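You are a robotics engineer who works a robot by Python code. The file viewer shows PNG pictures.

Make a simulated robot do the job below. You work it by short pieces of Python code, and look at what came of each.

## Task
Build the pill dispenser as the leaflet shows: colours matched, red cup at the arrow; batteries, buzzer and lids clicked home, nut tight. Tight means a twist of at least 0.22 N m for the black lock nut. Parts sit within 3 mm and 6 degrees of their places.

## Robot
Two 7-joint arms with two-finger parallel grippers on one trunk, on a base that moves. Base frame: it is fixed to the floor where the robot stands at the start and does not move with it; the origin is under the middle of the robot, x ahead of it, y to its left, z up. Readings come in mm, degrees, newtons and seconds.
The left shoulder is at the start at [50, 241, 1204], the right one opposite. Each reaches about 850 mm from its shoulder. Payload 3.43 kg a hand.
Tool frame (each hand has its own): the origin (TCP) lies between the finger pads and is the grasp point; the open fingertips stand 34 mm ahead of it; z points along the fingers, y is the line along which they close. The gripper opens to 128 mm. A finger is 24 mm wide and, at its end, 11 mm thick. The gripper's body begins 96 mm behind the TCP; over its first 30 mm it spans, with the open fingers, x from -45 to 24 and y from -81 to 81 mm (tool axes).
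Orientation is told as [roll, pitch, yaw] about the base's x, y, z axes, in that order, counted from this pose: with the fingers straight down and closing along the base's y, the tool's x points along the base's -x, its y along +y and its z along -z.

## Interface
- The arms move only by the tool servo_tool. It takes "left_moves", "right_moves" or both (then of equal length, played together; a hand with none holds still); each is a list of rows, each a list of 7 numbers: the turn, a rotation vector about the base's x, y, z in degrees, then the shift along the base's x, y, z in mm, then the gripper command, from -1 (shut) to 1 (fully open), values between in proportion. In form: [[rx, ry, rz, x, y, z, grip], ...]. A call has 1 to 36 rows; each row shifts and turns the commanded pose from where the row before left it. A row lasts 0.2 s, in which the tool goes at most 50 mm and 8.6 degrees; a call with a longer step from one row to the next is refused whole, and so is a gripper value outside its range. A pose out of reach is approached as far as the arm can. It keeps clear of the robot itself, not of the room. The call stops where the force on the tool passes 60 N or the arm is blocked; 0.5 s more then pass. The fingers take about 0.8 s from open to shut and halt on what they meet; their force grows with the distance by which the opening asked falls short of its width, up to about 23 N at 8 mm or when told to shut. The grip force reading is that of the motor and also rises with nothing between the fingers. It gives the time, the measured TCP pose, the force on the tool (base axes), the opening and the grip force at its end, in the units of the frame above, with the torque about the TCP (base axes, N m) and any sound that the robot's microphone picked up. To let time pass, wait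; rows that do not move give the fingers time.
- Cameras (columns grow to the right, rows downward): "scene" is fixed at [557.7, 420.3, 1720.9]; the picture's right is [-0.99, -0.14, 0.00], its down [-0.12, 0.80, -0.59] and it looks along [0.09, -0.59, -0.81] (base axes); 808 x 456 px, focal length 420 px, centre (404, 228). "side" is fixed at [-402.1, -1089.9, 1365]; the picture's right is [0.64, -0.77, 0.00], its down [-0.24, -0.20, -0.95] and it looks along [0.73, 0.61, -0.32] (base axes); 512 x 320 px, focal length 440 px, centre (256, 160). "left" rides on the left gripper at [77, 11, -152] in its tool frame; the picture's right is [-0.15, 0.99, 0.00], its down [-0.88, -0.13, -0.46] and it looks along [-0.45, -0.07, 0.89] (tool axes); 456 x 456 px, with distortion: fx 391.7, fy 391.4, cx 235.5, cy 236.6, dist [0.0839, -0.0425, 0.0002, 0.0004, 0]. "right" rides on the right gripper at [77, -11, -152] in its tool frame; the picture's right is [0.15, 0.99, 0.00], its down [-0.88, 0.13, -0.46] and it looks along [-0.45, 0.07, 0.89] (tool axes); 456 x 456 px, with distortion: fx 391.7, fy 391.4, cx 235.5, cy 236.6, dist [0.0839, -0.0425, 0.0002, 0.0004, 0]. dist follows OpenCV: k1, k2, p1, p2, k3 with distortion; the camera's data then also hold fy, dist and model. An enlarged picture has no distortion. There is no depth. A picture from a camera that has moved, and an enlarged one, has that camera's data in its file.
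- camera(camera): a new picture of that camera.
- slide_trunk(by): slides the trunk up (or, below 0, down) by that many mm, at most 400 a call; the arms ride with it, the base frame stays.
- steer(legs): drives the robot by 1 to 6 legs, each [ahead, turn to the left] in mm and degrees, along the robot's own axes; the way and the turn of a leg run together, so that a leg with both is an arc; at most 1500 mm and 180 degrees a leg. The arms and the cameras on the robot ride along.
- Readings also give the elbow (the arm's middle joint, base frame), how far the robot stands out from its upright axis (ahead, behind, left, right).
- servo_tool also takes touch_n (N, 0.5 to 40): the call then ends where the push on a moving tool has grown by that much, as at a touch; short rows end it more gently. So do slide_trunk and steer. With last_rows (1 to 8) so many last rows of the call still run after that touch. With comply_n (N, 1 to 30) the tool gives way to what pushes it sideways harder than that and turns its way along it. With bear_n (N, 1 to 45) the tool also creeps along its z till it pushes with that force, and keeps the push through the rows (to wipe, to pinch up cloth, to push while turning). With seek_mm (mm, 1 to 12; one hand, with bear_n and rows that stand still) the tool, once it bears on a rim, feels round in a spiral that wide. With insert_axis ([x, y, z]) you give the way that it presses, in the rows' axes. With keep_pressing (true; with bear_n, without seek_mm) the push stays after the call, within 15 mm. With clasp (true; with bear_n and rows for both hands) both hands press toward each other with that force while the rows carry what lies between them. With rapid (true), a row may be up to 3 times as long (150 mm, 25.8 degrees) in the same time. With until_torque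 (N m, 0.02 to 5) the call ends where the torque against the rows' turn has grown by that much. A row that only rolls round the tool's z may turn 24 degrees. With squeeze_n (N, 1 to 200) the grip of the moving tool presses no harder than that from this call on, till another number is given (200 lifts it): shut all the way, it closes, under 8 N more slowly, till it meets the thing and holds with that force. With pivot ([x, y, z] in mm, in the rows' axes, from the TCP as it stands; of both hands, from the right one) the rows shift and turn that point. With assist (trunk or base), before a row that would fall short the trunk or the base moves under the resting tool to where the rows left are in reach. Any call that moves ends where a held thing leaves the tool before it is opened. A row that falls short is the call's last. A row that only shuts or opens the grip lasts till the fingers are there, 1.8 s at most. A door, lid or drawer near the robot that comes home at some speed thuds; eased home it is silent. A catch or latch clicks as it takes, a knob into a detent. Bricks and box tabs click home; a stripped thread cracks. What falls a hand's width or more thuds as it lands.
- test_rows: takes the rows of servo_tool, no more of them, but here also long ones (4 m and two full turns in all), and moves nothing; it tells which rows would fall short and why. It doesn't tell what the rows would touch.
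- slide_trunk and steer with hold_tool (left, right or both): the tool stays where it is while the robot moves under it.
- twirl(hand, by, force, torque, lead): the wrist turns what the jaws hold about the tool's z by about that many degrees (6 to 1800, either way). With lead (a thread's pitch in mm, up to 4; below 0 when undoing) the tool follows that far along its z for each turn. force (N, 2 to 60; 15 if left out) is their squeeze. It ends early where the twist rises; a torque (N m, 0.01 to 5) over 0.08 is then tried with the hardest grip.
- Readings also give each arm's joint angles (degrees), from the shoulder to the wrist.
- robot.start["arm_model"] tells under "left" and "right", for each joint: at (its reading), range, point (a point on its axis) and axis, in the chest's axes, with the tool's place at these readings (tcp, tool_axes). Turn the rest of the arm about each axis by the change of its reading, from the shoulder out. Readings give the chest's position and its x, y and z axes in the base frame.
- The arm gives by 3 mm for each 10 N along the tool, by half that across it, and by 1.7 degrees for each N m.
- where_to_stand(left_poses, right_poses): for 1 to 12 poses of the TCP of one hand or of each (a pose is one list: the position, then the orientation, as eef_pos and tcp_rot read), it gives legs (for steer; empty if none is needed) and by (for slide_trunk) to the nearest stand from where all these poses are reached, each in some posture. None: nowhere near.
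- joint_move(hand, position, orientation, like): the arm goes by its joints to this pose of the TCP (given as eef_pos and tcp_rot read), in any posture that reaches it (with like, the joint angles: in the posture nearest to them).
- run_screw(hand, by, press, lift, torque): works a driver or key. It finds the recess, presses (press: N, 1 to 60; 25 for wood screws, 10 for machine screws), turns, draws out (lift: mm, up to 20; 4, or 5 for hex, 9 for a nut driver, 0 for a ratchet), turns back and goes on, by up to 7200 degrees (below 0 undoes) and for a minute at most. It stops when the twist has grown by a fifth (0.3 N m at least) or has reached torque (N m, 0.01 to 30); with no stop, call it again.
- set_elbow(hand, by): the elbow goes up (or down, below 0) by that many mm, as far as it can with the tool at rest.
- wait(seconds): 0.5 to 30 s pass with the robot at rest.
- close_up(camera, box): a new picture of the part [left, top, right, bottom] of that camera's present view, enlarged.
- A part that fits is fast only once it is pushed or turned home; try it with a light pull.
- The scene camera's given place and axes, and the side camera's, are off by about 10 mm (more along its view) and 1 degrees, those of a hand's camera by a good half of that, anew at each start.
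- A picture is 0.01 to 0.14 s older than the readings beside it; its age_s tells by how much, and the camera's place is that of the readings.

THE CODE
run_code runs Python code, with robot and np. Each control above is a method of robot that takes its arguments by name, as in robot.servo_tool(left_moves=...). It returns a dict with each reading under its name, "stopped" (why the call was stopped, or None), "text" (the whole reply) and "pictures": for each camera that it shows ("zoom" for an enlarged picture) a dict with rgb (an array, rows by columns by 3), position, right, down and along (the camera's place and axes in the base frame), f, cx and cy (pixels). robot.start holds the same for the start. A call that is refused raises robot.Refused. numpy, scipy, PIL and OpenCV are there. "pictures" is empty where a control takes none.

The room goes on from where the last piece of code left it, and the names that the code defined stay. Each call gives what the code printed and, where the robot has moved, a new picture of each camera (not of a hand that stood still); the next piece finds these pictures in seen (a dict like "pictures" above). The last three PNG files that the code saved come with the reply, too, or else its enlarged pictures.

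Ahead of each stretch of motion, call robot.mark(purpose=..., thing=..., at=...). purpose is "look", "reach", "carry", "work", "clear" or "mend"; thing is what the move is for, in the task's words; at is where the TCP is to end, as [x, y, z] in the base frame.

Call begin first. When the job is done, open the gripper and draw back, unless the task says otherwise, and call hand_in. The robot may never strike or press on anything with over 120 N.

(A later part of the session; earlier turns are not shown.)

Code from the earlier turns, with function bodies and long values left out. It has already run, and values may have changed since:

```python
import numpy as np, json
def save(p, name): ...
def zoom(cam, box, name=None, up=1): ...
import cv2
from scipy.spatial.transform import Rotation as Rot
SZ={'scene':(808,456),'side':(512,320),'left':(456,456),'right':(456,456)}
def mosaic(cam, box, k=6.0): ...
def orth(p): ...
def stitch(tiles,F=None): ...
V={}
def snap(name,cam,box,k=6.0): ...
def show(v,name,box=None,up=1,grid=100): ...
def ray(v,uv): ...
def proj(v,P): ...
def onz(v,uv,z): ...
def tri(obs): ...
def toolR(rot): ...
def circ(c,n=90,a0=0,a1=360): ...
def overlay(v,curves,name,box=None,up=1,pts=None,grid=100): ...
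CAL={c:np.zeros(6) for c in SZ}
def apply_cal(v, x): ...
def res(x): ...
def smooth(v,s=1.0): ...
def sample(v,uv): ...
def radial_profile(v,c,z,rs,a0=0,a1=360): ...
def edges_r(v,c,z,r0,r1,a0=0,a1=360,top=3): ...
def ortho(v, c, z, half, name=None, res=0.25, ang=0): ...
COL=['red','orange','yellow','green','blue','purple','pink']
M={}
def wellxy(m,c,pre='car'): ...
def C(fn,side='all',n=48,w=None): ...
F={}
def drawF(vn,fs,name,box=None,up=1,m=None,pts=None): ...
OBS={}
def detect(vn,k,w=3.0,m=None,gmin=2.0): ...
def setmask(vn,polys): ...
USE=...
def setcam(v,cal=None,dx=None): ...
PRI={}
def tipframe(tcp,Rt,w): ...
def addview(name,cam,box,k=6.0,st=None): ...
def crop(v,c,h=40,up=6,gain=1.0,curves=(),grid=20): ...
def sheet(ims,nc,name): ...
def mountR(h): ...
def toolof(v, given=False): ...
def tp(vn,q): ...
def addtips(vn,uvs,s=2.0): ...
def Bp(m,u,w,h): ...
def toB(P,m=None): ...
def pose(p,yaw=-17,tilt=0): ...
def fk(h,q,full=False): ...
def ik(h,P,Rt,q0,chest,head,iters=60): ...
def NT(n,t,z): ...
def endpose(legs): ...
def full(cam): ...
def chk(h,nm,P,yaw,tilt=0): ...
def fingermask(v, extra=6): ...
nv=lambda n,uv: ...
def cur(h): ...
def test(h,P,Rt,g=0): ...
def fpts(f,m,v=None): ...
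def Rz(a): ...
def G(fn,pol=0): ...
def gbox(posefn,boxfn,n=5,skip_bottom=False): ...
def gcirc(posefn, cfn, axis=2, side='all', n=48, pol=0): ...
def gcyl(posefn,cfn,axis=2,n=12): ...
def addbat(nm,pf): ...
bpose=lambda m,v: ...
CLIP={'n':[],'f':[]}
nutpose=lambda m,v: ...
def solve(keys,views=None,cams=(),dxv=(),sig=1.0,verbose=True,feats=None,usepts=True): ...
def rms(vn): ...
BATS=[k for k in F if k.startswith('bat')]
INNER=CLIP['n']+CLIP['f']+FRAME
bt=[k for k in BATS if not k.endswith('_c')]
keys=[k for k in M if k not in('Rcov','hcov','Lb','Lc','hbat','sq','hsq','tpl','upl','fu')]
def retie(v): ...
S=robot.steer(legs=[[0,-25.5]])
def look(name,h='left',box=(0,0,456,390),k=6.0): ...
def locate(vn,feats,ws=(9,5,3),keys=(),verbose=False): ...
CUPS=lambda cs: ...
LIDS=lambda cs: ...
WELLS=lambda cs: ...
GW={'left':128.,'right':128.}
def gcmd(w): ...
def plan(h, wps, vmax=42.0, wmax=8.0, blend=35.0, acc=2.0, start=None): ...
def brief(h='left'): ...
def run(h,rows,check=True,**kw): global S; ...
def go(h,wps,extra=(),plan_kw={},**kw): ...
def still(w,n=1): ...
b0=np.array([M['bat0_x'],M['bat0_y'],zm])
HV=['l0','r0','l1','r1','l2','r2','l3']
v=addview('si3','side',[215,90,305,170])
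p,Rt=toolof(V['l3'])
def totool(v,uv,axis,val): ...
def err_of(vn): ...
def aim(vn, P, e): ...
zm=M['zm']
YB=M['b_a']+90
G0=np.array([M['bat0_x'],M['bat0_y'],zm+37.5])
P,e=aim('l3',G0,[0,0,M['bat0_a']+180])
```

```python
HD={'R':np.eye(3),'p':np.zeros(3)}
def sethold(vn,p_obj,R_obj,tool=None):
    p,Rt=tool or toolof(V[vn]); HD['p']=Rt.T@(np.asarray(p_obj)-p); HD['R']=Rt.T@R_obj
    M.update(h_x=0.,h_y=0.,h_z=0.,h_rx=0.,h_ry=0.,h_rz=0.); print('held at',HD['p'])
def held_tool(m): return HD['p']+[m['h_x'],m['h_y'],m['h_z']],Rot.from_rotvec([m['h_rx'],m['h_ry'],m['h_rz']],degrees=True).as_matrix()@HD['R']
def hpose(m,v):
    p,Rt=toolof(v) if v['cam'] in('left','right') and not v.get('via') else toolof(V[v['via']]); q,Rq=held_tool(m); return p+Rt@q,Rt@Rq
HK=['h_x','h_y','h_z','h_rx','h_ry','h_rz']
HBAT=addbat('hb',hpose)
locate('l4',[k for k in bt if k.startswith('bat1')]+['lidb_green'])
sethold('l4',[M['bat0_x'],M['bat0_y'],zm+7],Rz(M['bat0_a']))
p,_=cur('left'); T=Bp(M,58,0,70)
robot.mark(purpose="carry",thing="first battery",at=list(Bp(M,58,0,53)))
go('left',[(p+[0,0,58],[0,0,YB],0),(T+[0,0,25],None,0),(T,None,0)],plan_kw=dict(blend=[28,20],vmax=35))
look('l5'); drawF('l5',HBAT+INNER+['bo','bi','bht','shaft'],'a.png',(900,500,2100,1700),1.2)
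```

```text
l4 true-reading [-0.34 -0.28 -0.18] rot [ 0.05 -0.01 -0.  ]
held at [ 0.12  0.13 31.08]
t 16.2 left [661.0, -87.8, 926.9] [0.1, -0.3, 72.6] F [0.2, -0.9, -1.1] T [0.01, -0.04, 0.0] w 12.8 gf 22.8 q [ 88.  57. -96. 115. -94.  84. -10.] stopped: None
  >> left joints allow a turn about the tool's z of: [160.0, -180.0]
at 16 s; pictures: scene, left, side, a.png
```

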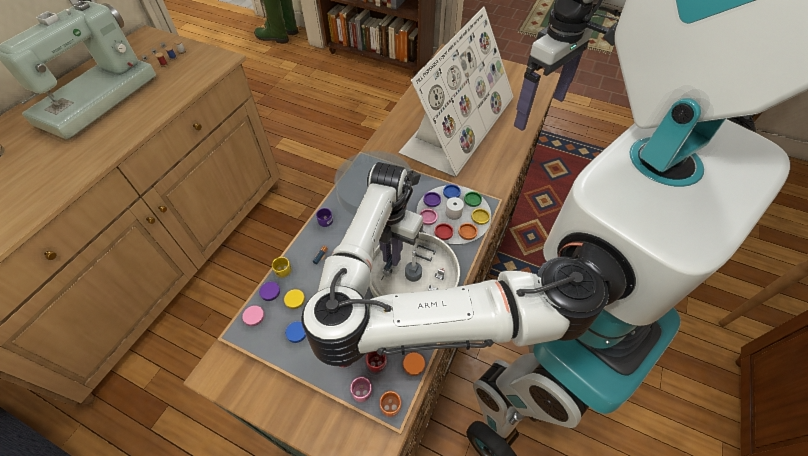

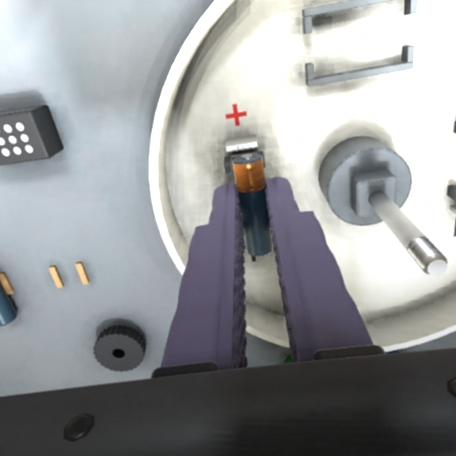

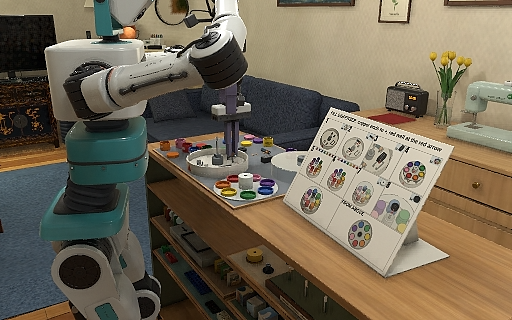

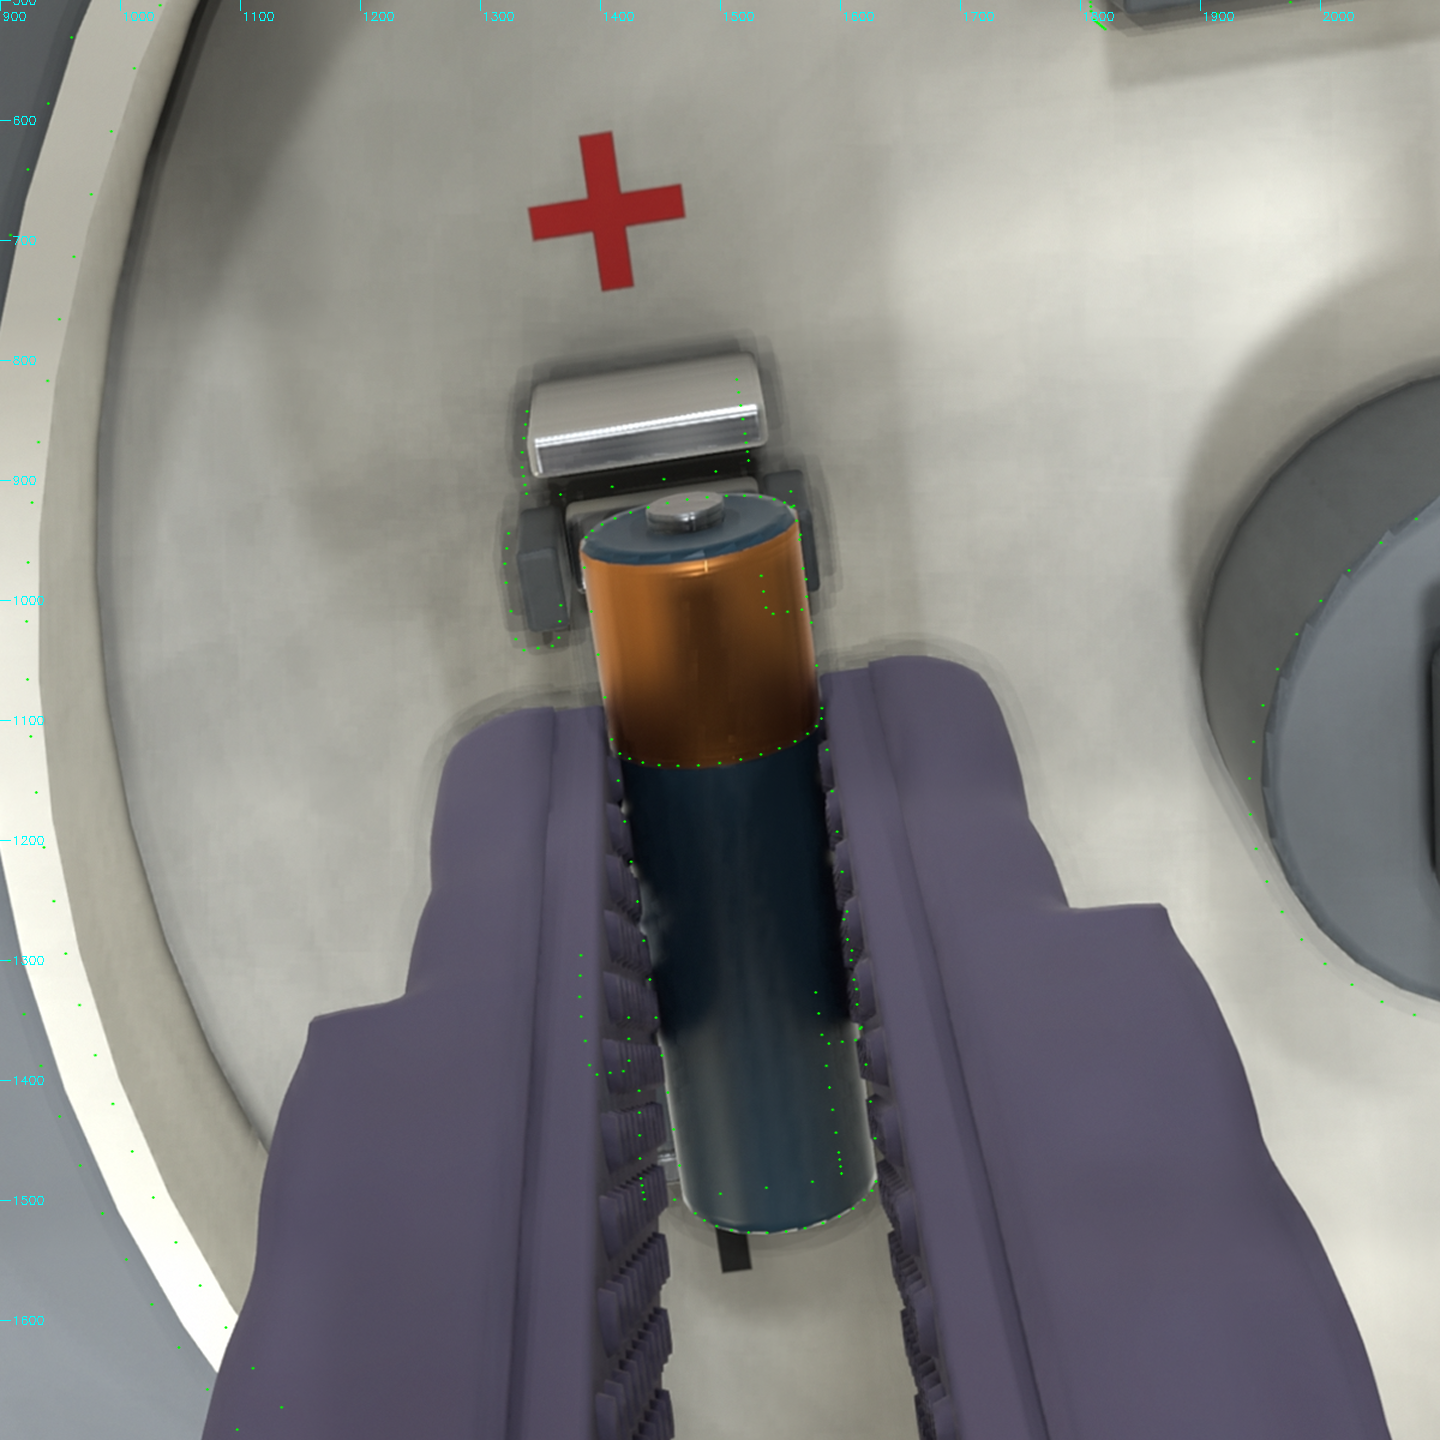

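```python
def gradimg(v,s=2.0):
    if 'gr' not in v:
        im=cv2.GaussianBlur(v['rgb'].astype(np.float32),(0,0),s); v['gr']=(cv2.Sobel(im,cv2.CV_32F,1,0)/8,cv2.Sobel(im,cv2.CV_32F,0,1)/8)
    return v['gr']
def coarse(vn,feats,rng=(3,3,1.5),step=0.3):
    # shift of the features (world mm) that best lays them on edges
    v=V[vn]; gx,gy=gradimg(v); H,W=gx.shape[:2]; Ps=[];Ts=[];Pol=[]
    for k in feats:
        P,Tn,ok=fpts(F[k],M,v); uv=proj(v,P); ok=ok&(uv[:,0]>5)&(uv[:,0]<W-5)&(uv[:,1]>5)&(uv[:,1]<H-5)
        if 'mask' in v: ii=np.clip(uv.astype(int),0,[W-1,H-1]); ok&=v['mask'][ii[:,1],ii[:,0]]==0
        Ps.append(P[ok]);Ts.append(Tn[ok])
    P=np.concatenate(Ps);Tn=np.concatenate(Ts); t=proj(v,P+0.1*Tn)-proj(v,P); t/=np.linalg.norm(t,axis=1)[:,None]; best=(-1,None)
    for dz in np.arange(-rng[2],rng[2]+1e-6,0.5):
        D=np.array([[a,b,dz] for a in np.arange(-rng[0],rng[0]+1e-6,step) for b in np.arange(-rng[1],rng[1]+1e-6,step)])
        uv=np.clip(proj(v,P[None]+D[:,None]).astype(int),0,[W-1,H-1])
        g=np.linalg.norm(gx[uv[...,1],uv[...,0]]*t[None,:,1:2]-gy[uv[...,1],uv[...,0]]*t[None,:,0:1],axis=-1)
        s=np.minimum(g,15).mean(1); j=s.argmax()
        if s[j]>best[0]: best=(s[j],D[j])
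    return best[1]
def loc2(vn,feats,**kw):
    v=V[vn]; v['dxs']=np.array([.1,.1,.1,1,1,1]); d=coarse(vn,feats); v['dx'][3:]+=v['R0']@(-d); setcam(v)
    return locate(vn,feats,ws=(6,4,3),**kw)
def maskobj(vn,P,pad=6):
    v=V[vn]; mk=np.zeros_like(v['mask']); cv2.fillConvexPoly(mk,cv2.convexHull(proj(v,P).astype(np.int32)),1)
    v['mask0']=v['mask'].copy(); v['mask']=v['mask']|cv2.dilate(mk,np.ones((2*pad+1,2*pad+1),np.uint8))
def heldpts(vn,feats): return np.concatenate([fpts(F[k],M,V[vn])[0] for k in feats])
def fithold(vn,feats,keys,ws=(6,3),pri={}):
    v=V[vn]; mk=v['mask']; v['mask']=v.get('mask0',mk)
    old={k:PRI.get(k) for k in pri}; PRI.update(pri)
    for w in ws:
        for k in feats: detect(vn,k,w)
        sd=solve(keys,views=[vn],feats=feats,verbose=False,usepts=False)
    for k in pri: PRI.pop(k)
    for k in feats: OBS.pop((vn,k),None)
    v['mask']=mk; print('hold',{k:(round(float(M[k]),2),round(float(sd[k]),2)) for k in keys})
maskobj('l5',heldpts('l5',HBAT))
BASEF=['bo','bi','bhb','bht','shaft','shtop','fr-1','fr1']
loc2('l5',BASEF+CLIP['f']+['bz','nuth','nutt'])
HP={'h_z':(0,0.3),'h_rx':(0,.1),'h_ry':(0,1.),'h_rz':(0,.5)}
fithold('l5',HBAT,HK,pri=HP)
p,R=hpose(M,V['l5']); print('battery in base',toB(p),Rot.from_matrix(Rz(M['b_a']-90).T@R).as_rotvec(degrees=True))
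v=V['l5']; print('given-true',(v['position']-(v['position']-0))[:0], toolof(v)[0], S['left_eef_pos'])
drawF('l5',HBAT+INNER+BASEF,'a.png',(1100,350,2700,1700),1.0)
v=addview('si5','side',[185,135,265,185]); v['via']='l5'; drawF('si5',HBAT+CLIP['f'],'b.png',None,3)
```

```text
l5 true-reading [1.26 0.67 0.23] rot [ 0.02  0.1  -0.05]
hold {'h_x': (0.2, 0.09), 'h_y': (-0.1, 0.06), 'h_z': (-0.14, 0.26), 'h_rx': (-0.0, 0.1), 'h_ry': (0.05, 0.52), 'h_rz': (0.05, 0.18)}
battery in base [56.01 -1.1  38.84] [-0.3   0.38 -0.07]
given-true [] [662.26 -87.13 927.13] [661.0, -87.8, 926.9]
at 16 s; pictures: a.png, b.png
```

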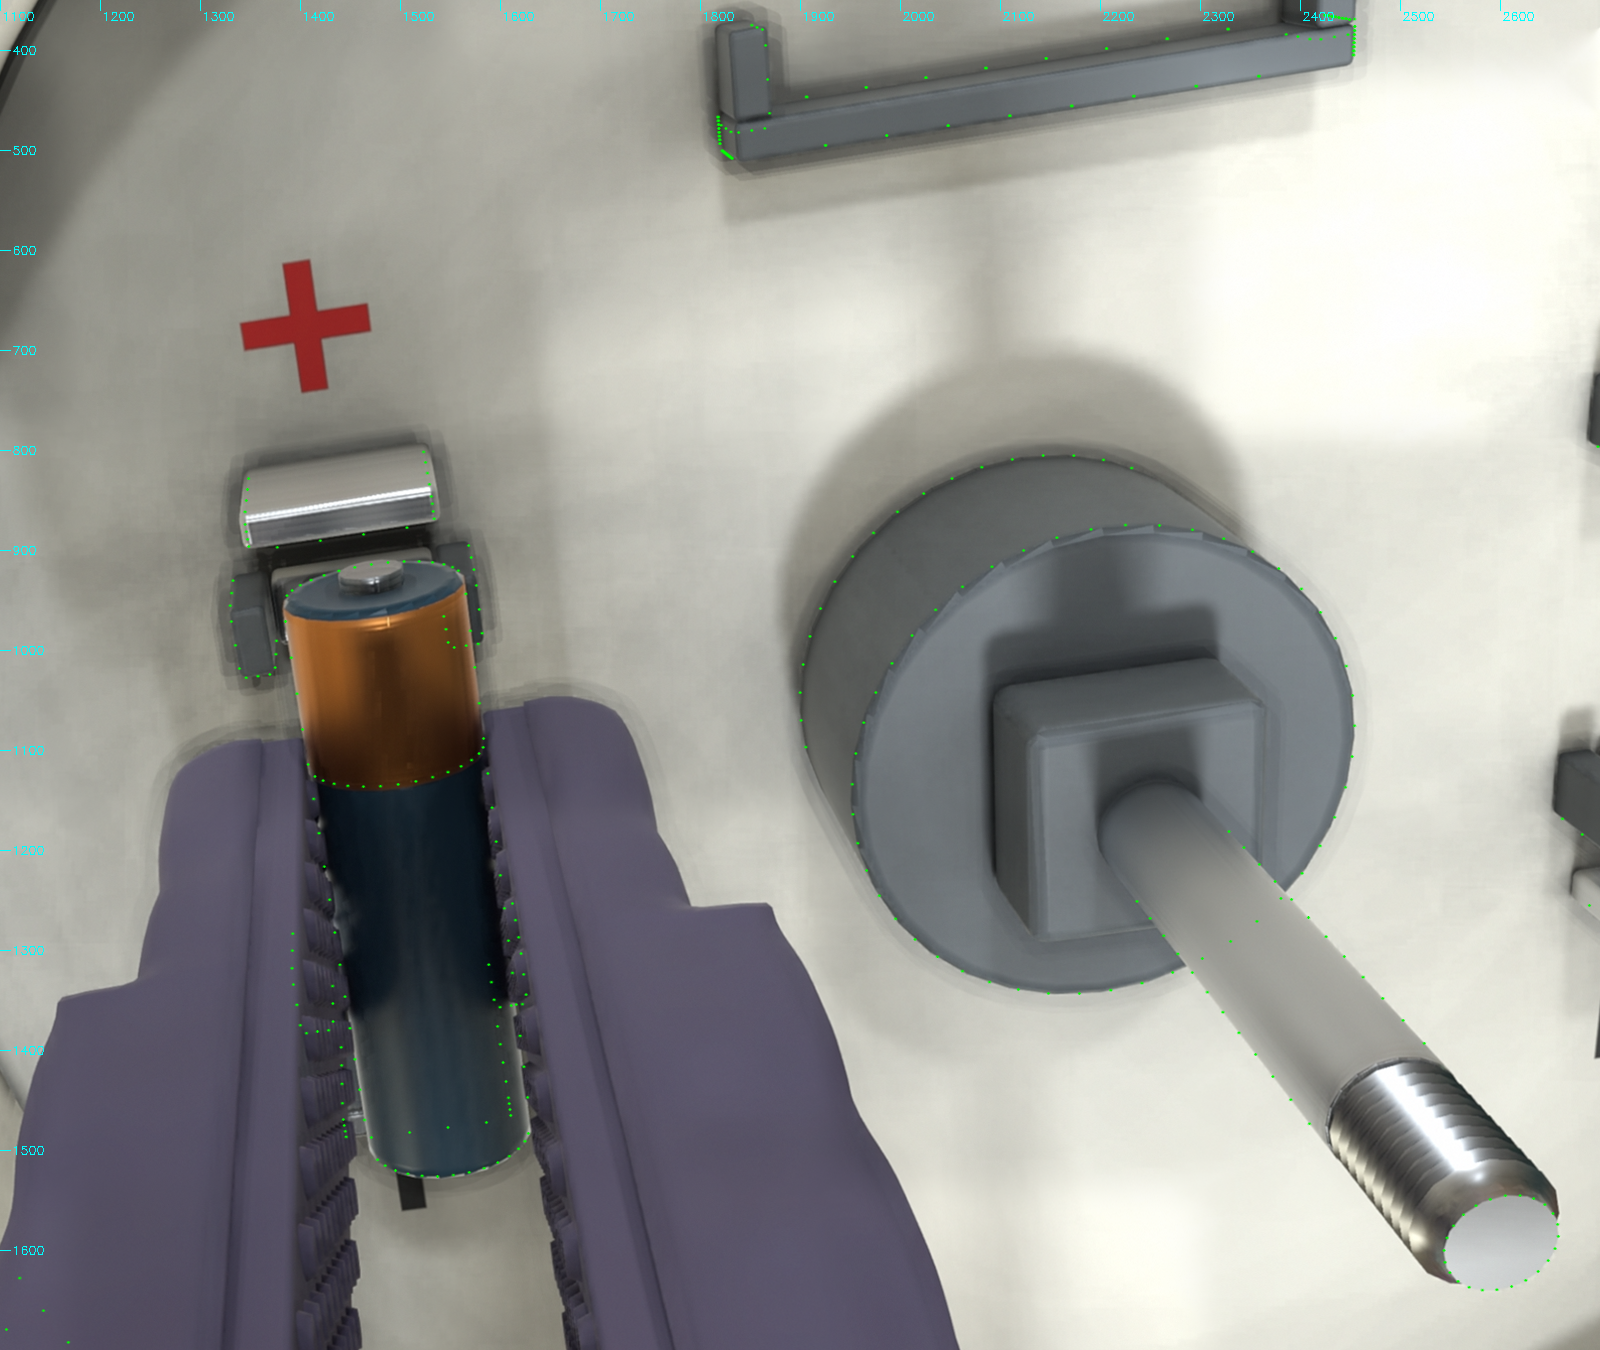

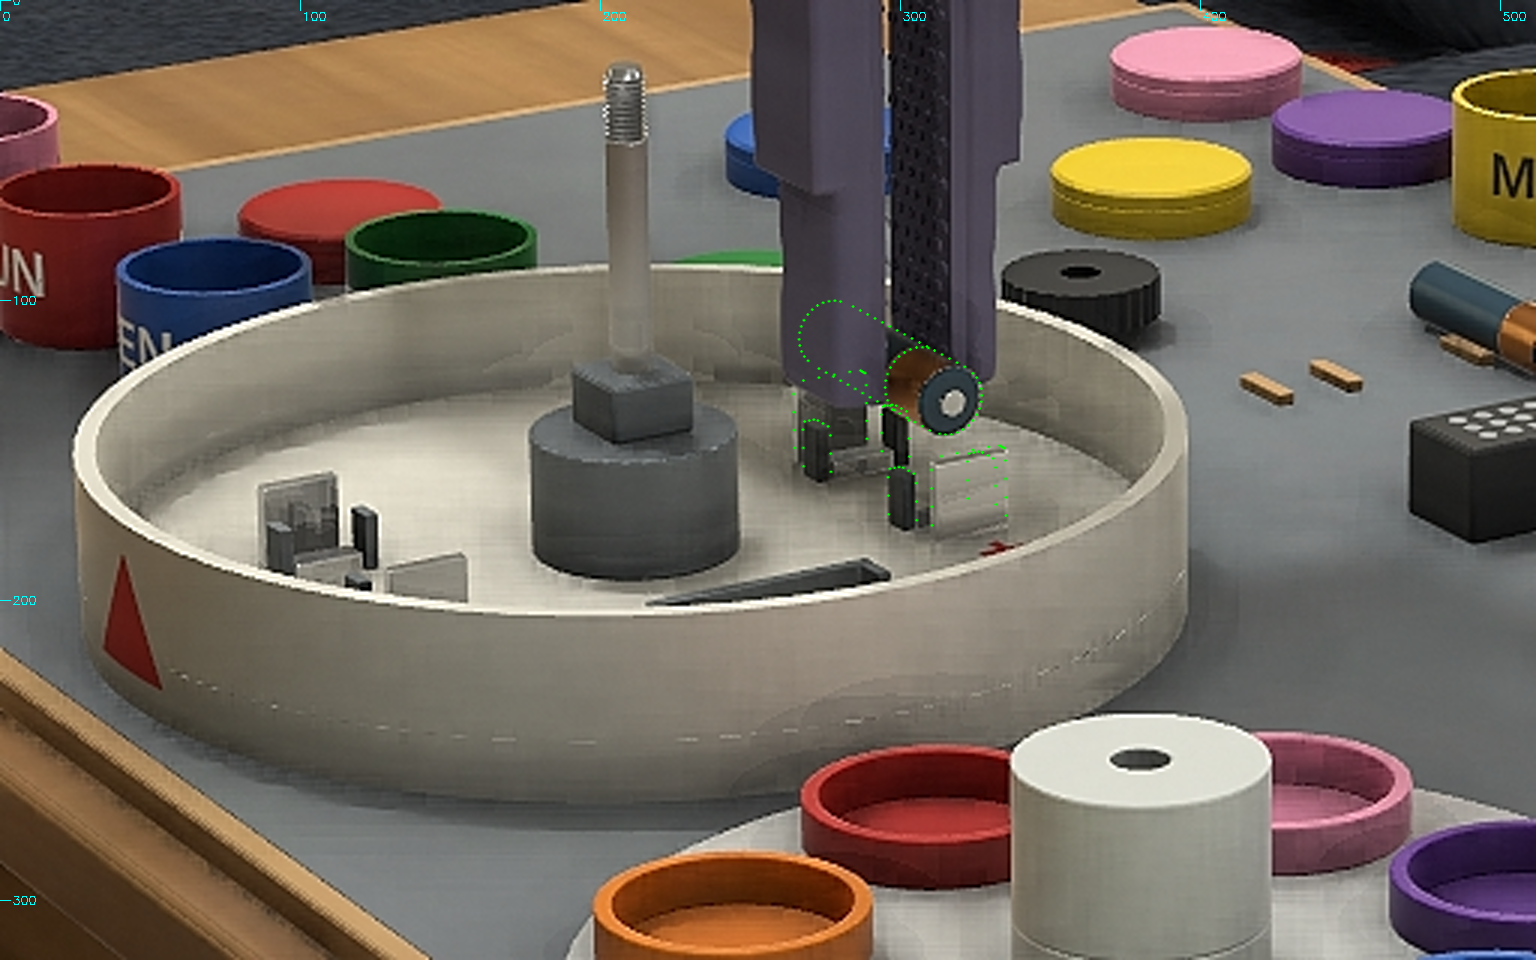

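```python
def rows_to(d,rv,steps,w):
    # steps: list of (share of sideways/turn, dz)
    return [[*map(float,np.asarray(rv)*a),float(d[0]*a),float(d[1]*a),float(dz),gcmd(w)] for a,dz in steps]
def corr(vn,Pt,Rt_obj):
    p,R=hpose(M,V[vn]); rv=Rot.from_matrix(Rt_obj@R.T).as_rotvec(); pt,_=toolof(V[vn])
    d=np.asarray(Pt)-(pt+Rot.from_rotvec(rv).apply(p-pt)); return d,np.degrees(rv)
d,rv=corr('l5',Bp(M,58,0,23),Rz(M['b_a']-90)); print(d,rv)
robot.mark(purpose="work",thing="first battery",at=list(Bp(M,58,0,53)))
run('left',rows_to(d,rv,[(0.6,-0.5),(0.4,-1.5),(0,-2.5),(0,-3),(0,-3),(0,-2),(0,-2),(0,-1.5),(0,-1.5),(0,-1.5)],0),touch_n=5)
look('l6'); maskobj('l6',heldpts('l6',HBAT)); loc2('l6',BASEF+CLIP['f']+['bz','nuth','nutt']); fithold('l6',HBAT,HK,pri=HP)
p,R=hpose(M,V['l6']); print('battery in base',toB(p),Rot.from_matrix(Rz(M['b_a']-90).T@R).as_rotvec(degrees=True))
drawF('l6',HBAT+INNER+BASEF,'a.png',(1100,650,2000,1700),1.0)
v=addview('si6','side',[185,135,265,185]); v['via']='l6'; drawF('si6',HBAT,'b.png',(200,60,420,220),5)
```

```text
[  2.13   0.71 -15.85] [-0.45 -0.17  0.07]
t 18.2 left [665.4, -85.3, 916.2] [-0.1, 0.2, 72.6] F [-0.7, -0.5, -1.3] T [-0.03, 0.03, -0.07] w 12.8 gf 22.7 q [ 87.  58. -96. 115. -96.  82. -11.] stopped: stopped in row 8 (left hand): the force on the tool changed by as much as was asked; the commanded pose now lies on the row's line, as far along as the tool got
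  >> left joints allow a turn about the tool's z of: [160.0, -180.0]
  >> stopped in row 8 (left hand): the force on the tool changed by as much as was asked; the commanded pose now lies on the row's line, as far along as the tool got
l6 true-reading [-0.79 -1.92  0.01] rot [-0.1   0.03 -0.1 ]
hold {'h_x': (0.11, 0.11), 'h_y': (-0.08, 0.07), 'h_z': (-0.05, 0.23), 'h_rx': (0.0, 0.1), 'h_ry': (0.85, 0.23), 'h_rz': (-0.01, 0.19)}
battery in base [58.41 -0.72 27.84] [ 0.   -1.01 -0.05]
at 18 s; pictures: scene, left, side, a.png, b.png
```

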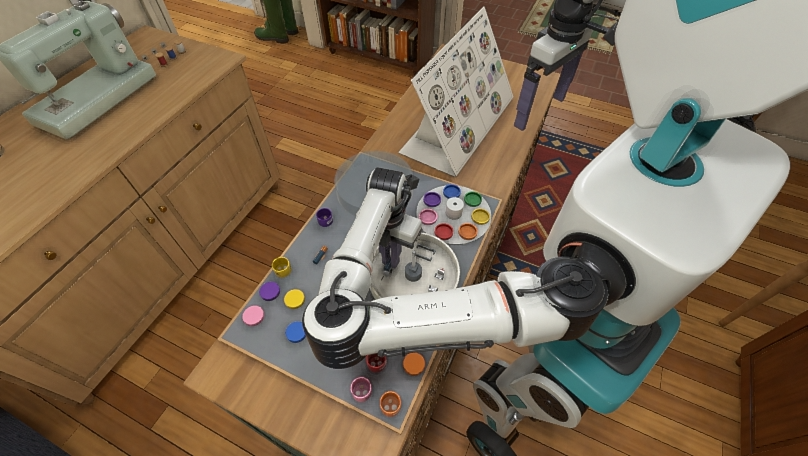

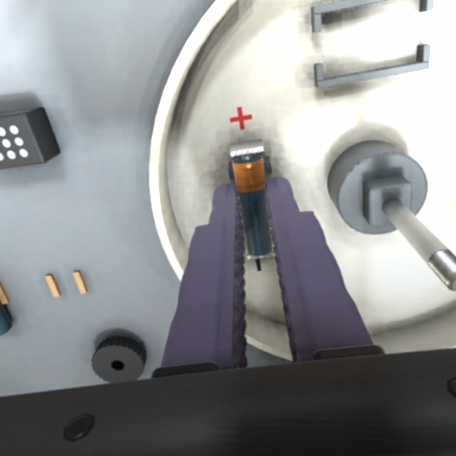

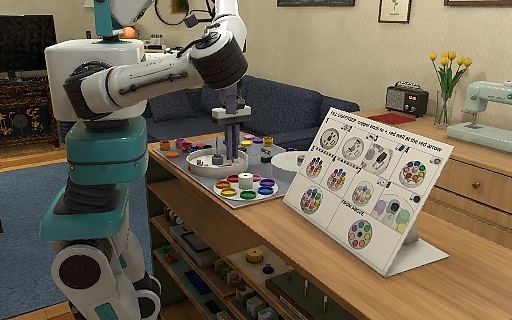

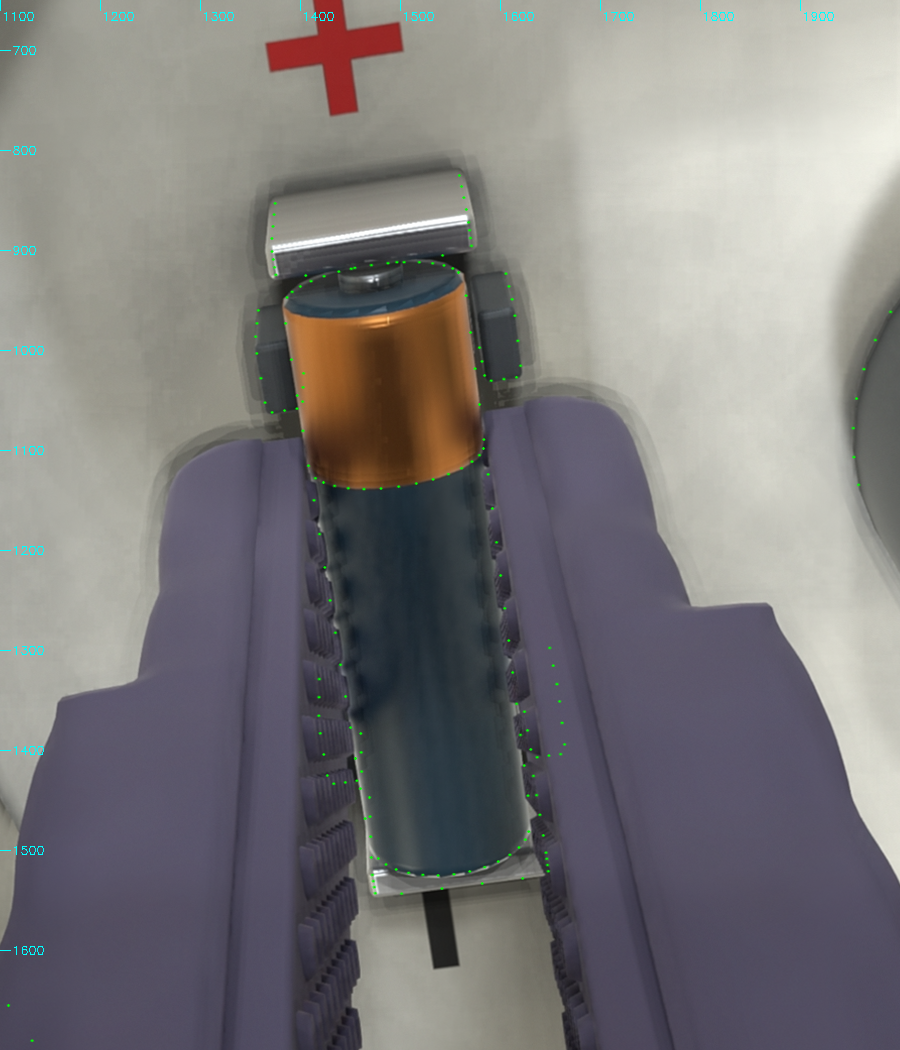

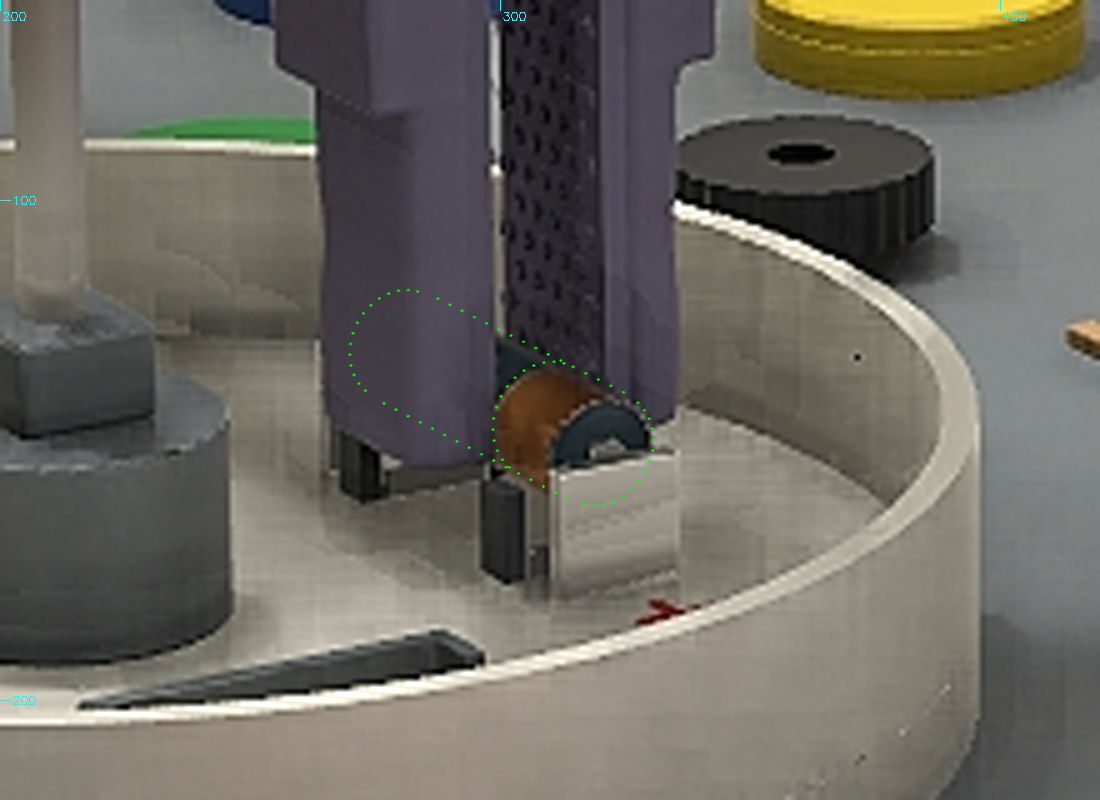

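```python
d=Bp(M,-0.3,0.5,0)-Bp(M,0,0,0)
run('left',rows_to(d,[0,0,0],[(1,-1.5)]+[(0,-1.5)]*8,0),touch_n=22)
def checkbat(n,clip):
    look(n); maskobj(n,heldpts(n,HBAT)); loc2(n,BASEF+CLIP[clip]+['bz','nuth','nutt']); fithold(n,HBAT,HK,pri=dict(HP,h_z=(0,2)))
    p,R=hpose(M,V[n]); print('battery in base',toB(p),Rot.from_matrix(Rz(M['b_a']-90).T@R).as_rotvec(degrees=True),'tool',toB(toolof(V[n])[0]))
    drawF(n,HBAT+INNER+BASEF,'a.png',(1100,650,2000,1700),1.0)
    v=addview('s'+n,'side',[185,135,265,185]); v['via']=n; drawF('s'+n,HBAT,'b.png',(200,60,420,220) if clip=='f' else (30,80,250,240),5)
checkbat('l7','f')
```

```text
t 20.1 left [664.9, -86.3, 912.3] [-0.3, 0.4, 72.6] F [-3.7, 2.4, 17.1] T [0.06, 0.09, 0.0] w 12.8 gf 23.6 q [ 86.  58. -96. 114. -96.  81. -11.] stopped: None
  >> left joints allow a turn about the tool's z of: [160.0, -180.0]
  >> heard: snap
l7 true-reading [-0.45 -0.75 -0.35] rot [-0.12  0.03 -0.13]
hold {'h_x': (0.08, 0.18), 'h_y': (-0.19, 0.07), 'h_z': (-0.09, 0.4), 'h_rx': (0.0, 0.1), 'h_ry': (0.58, 0.31), 'h_rz': (0.07, 0.2)}
battery in base [58.43 -0.69 23.62] [ 0.2  -0.95 -0.17] tool [58.21 -0.21 54.61]
at 20 s; pictures: scene, left, side, a.png, b.png
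```

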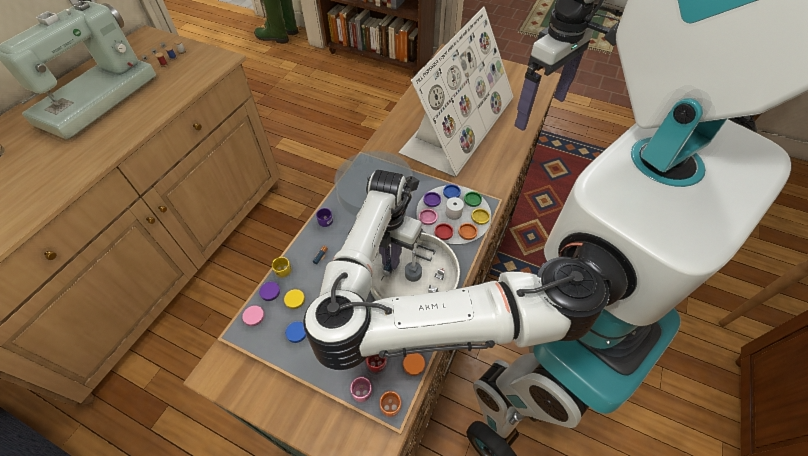

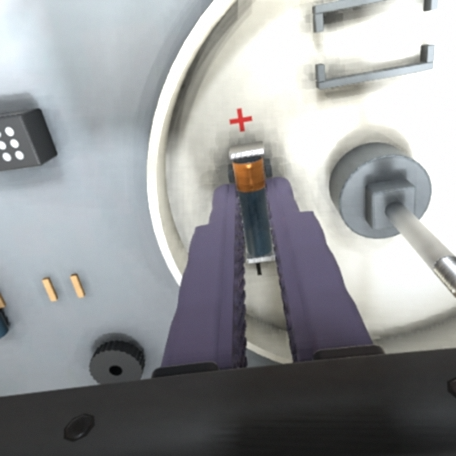

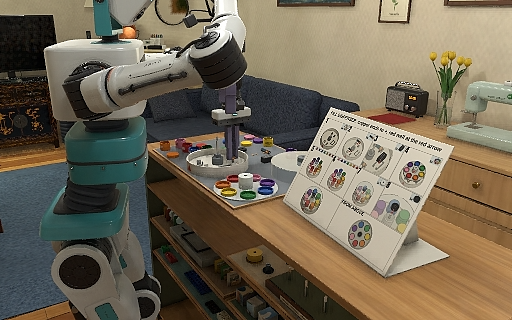

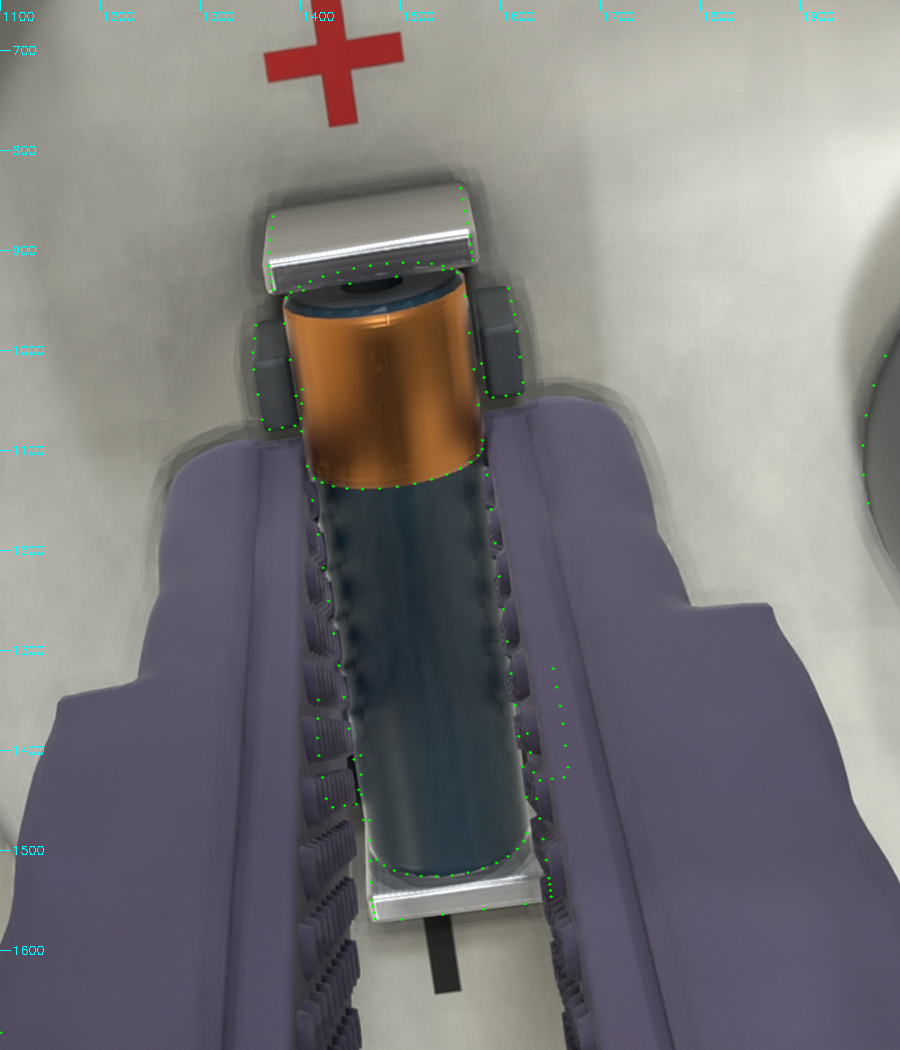

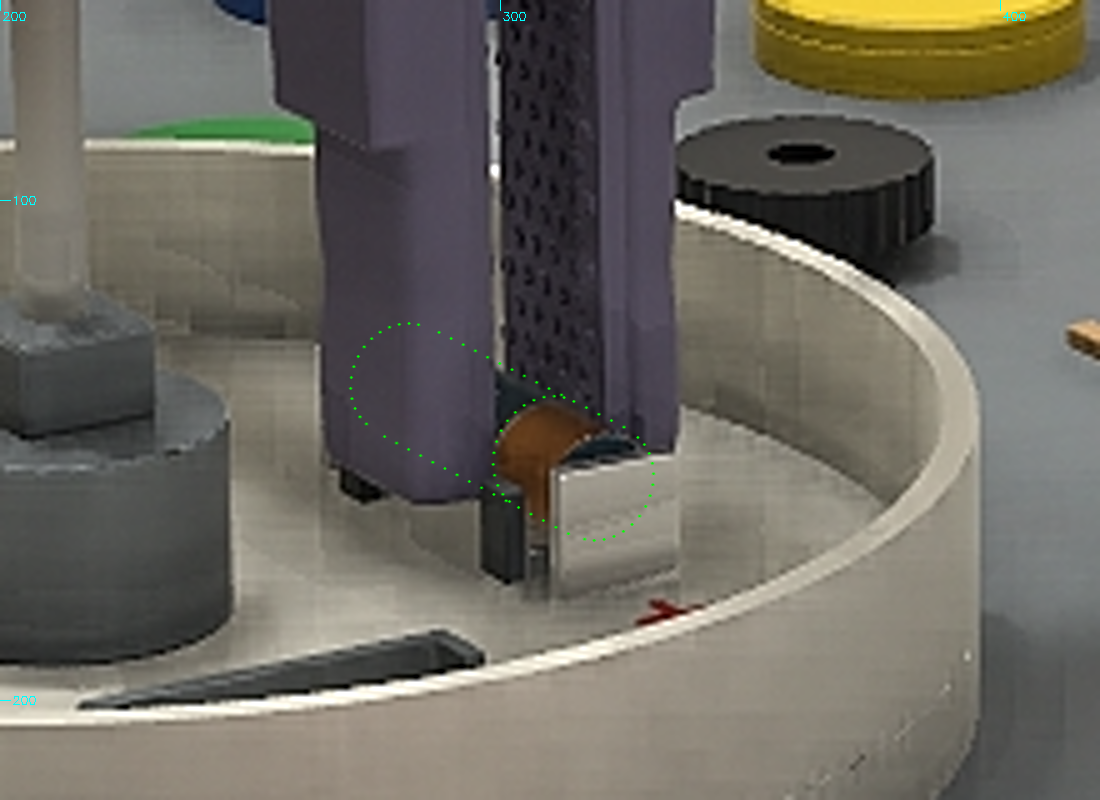

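```python
CMD={'left':np.array([664.76,-85.69,902.7])}
def cur(h): return (CMD[h].copy() if h in CMD else np.array(S[h+'_eef_pos'],float)),toolR(S[h+'_tcp_rot'])
def run(h,rows,check=True,**kw):
    global S
    if check:
        t=robot.test_rows(**{h+'_moves':rows})['text']
        if 'every row is in reach' not in t: print('NOT RUN:',t); raise RuntimeError(t)
    c0=cur(h)[0]
    S=robot.servo_tool(**{h+'_moves':rows},**kw); GW[h]=(rows[-1][6]+1)*64
    CMD[h]=c0+np.array(rows)[:,3:6].sum(0)
    if S['stopped']:
        if 'on the row' in S['stopped']: CMD[h][2]=S[h+'_eef_pos'][2]
        else: CMD[h]=np.array(S[h+'_eef_pos'],float)
    brief(h); return S
def brief(h='left'):
    print('t',S['time_s'],h,S[h+'_eef_pos'],'cmd',CMD.get(h),S[h+'_tcp_rot'],'F',S[h+'_wrist_force'],'T',S[h+'_torque'],'w',S[h+'_grip_width'],'gf',S[h+'_finger_force'],'q',np.round(S[h+'_joint angles']))
    known=('time_s','left_','right_','trunk','robot x','stands','chest','stops so','left joints allow','right joints allow')
    for l in S['text'].split('\n'):
        if not l.startswith(known): print('  >>',l)
def release_go(h,up,w,wps,plan_kw={},extra=(),**kw):
    p,R=cur(h); pre=([[0,0,0,0,0,float(up),gcmd(GW[h])]] if up else [])+still(w)
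    rows,Y=plan(h,wps,start=(p+[0,0,up],R,w),**plan_kw); return run(h,pre+rows+list(extra),**kw)
b1=np.array([M['bat1_x'],M['bat1_y'],zm]); p=Bp(M,58,0,54)
robot.mark(purpose="reach",thing="second battery",at=list(b1+[0,0,37.5]))
release_go('left',7.5,24,[(p+[0,0,48],[0,0,YB],24),(b1+[0,0,100],None,28),(b1+[0,0,58],None,28)],plan_kw=dict(blend=[22,30],vmax=40))
look('l8'); loc2('l8',[k for k in bt if k.startswith('bat1')]+['bz','nuth','nutt','lidb_green','lidb_yellow']+CUPS(['yellow','purple']))
print('true-cmd',toolof(V['l8'])[0]-CMD['left'])
drawF('l8',BATS+['bz','nutt','nuth']+LIDS(COL)+CUPS(COL),'a.png',None,0.4)
v=addview('s8','side',[185,135,265,185]); drawF('s8',['bo'],'b.png',None,3)
```

```text
t 23.4 left [841.1, -95.2, 915.6] cmd [841.08 -95.42 915.34] [0.0, -0.1, 73.0] F [-0.6, 0.0, -0.2] T [-0.03, 0.03, -0.01] w 27.8 gf 0.1 q [ 86.  48. -94.  72. -90.  83. -44.]
l8 true-reading [ 0.82 -1.06  0.01] rot [-0.08  0.08 -0.08]
true-cmd [ 0.84 -0.84  0.27]
at 23 s; pictures: scene, left, side, a.png, b.png
```

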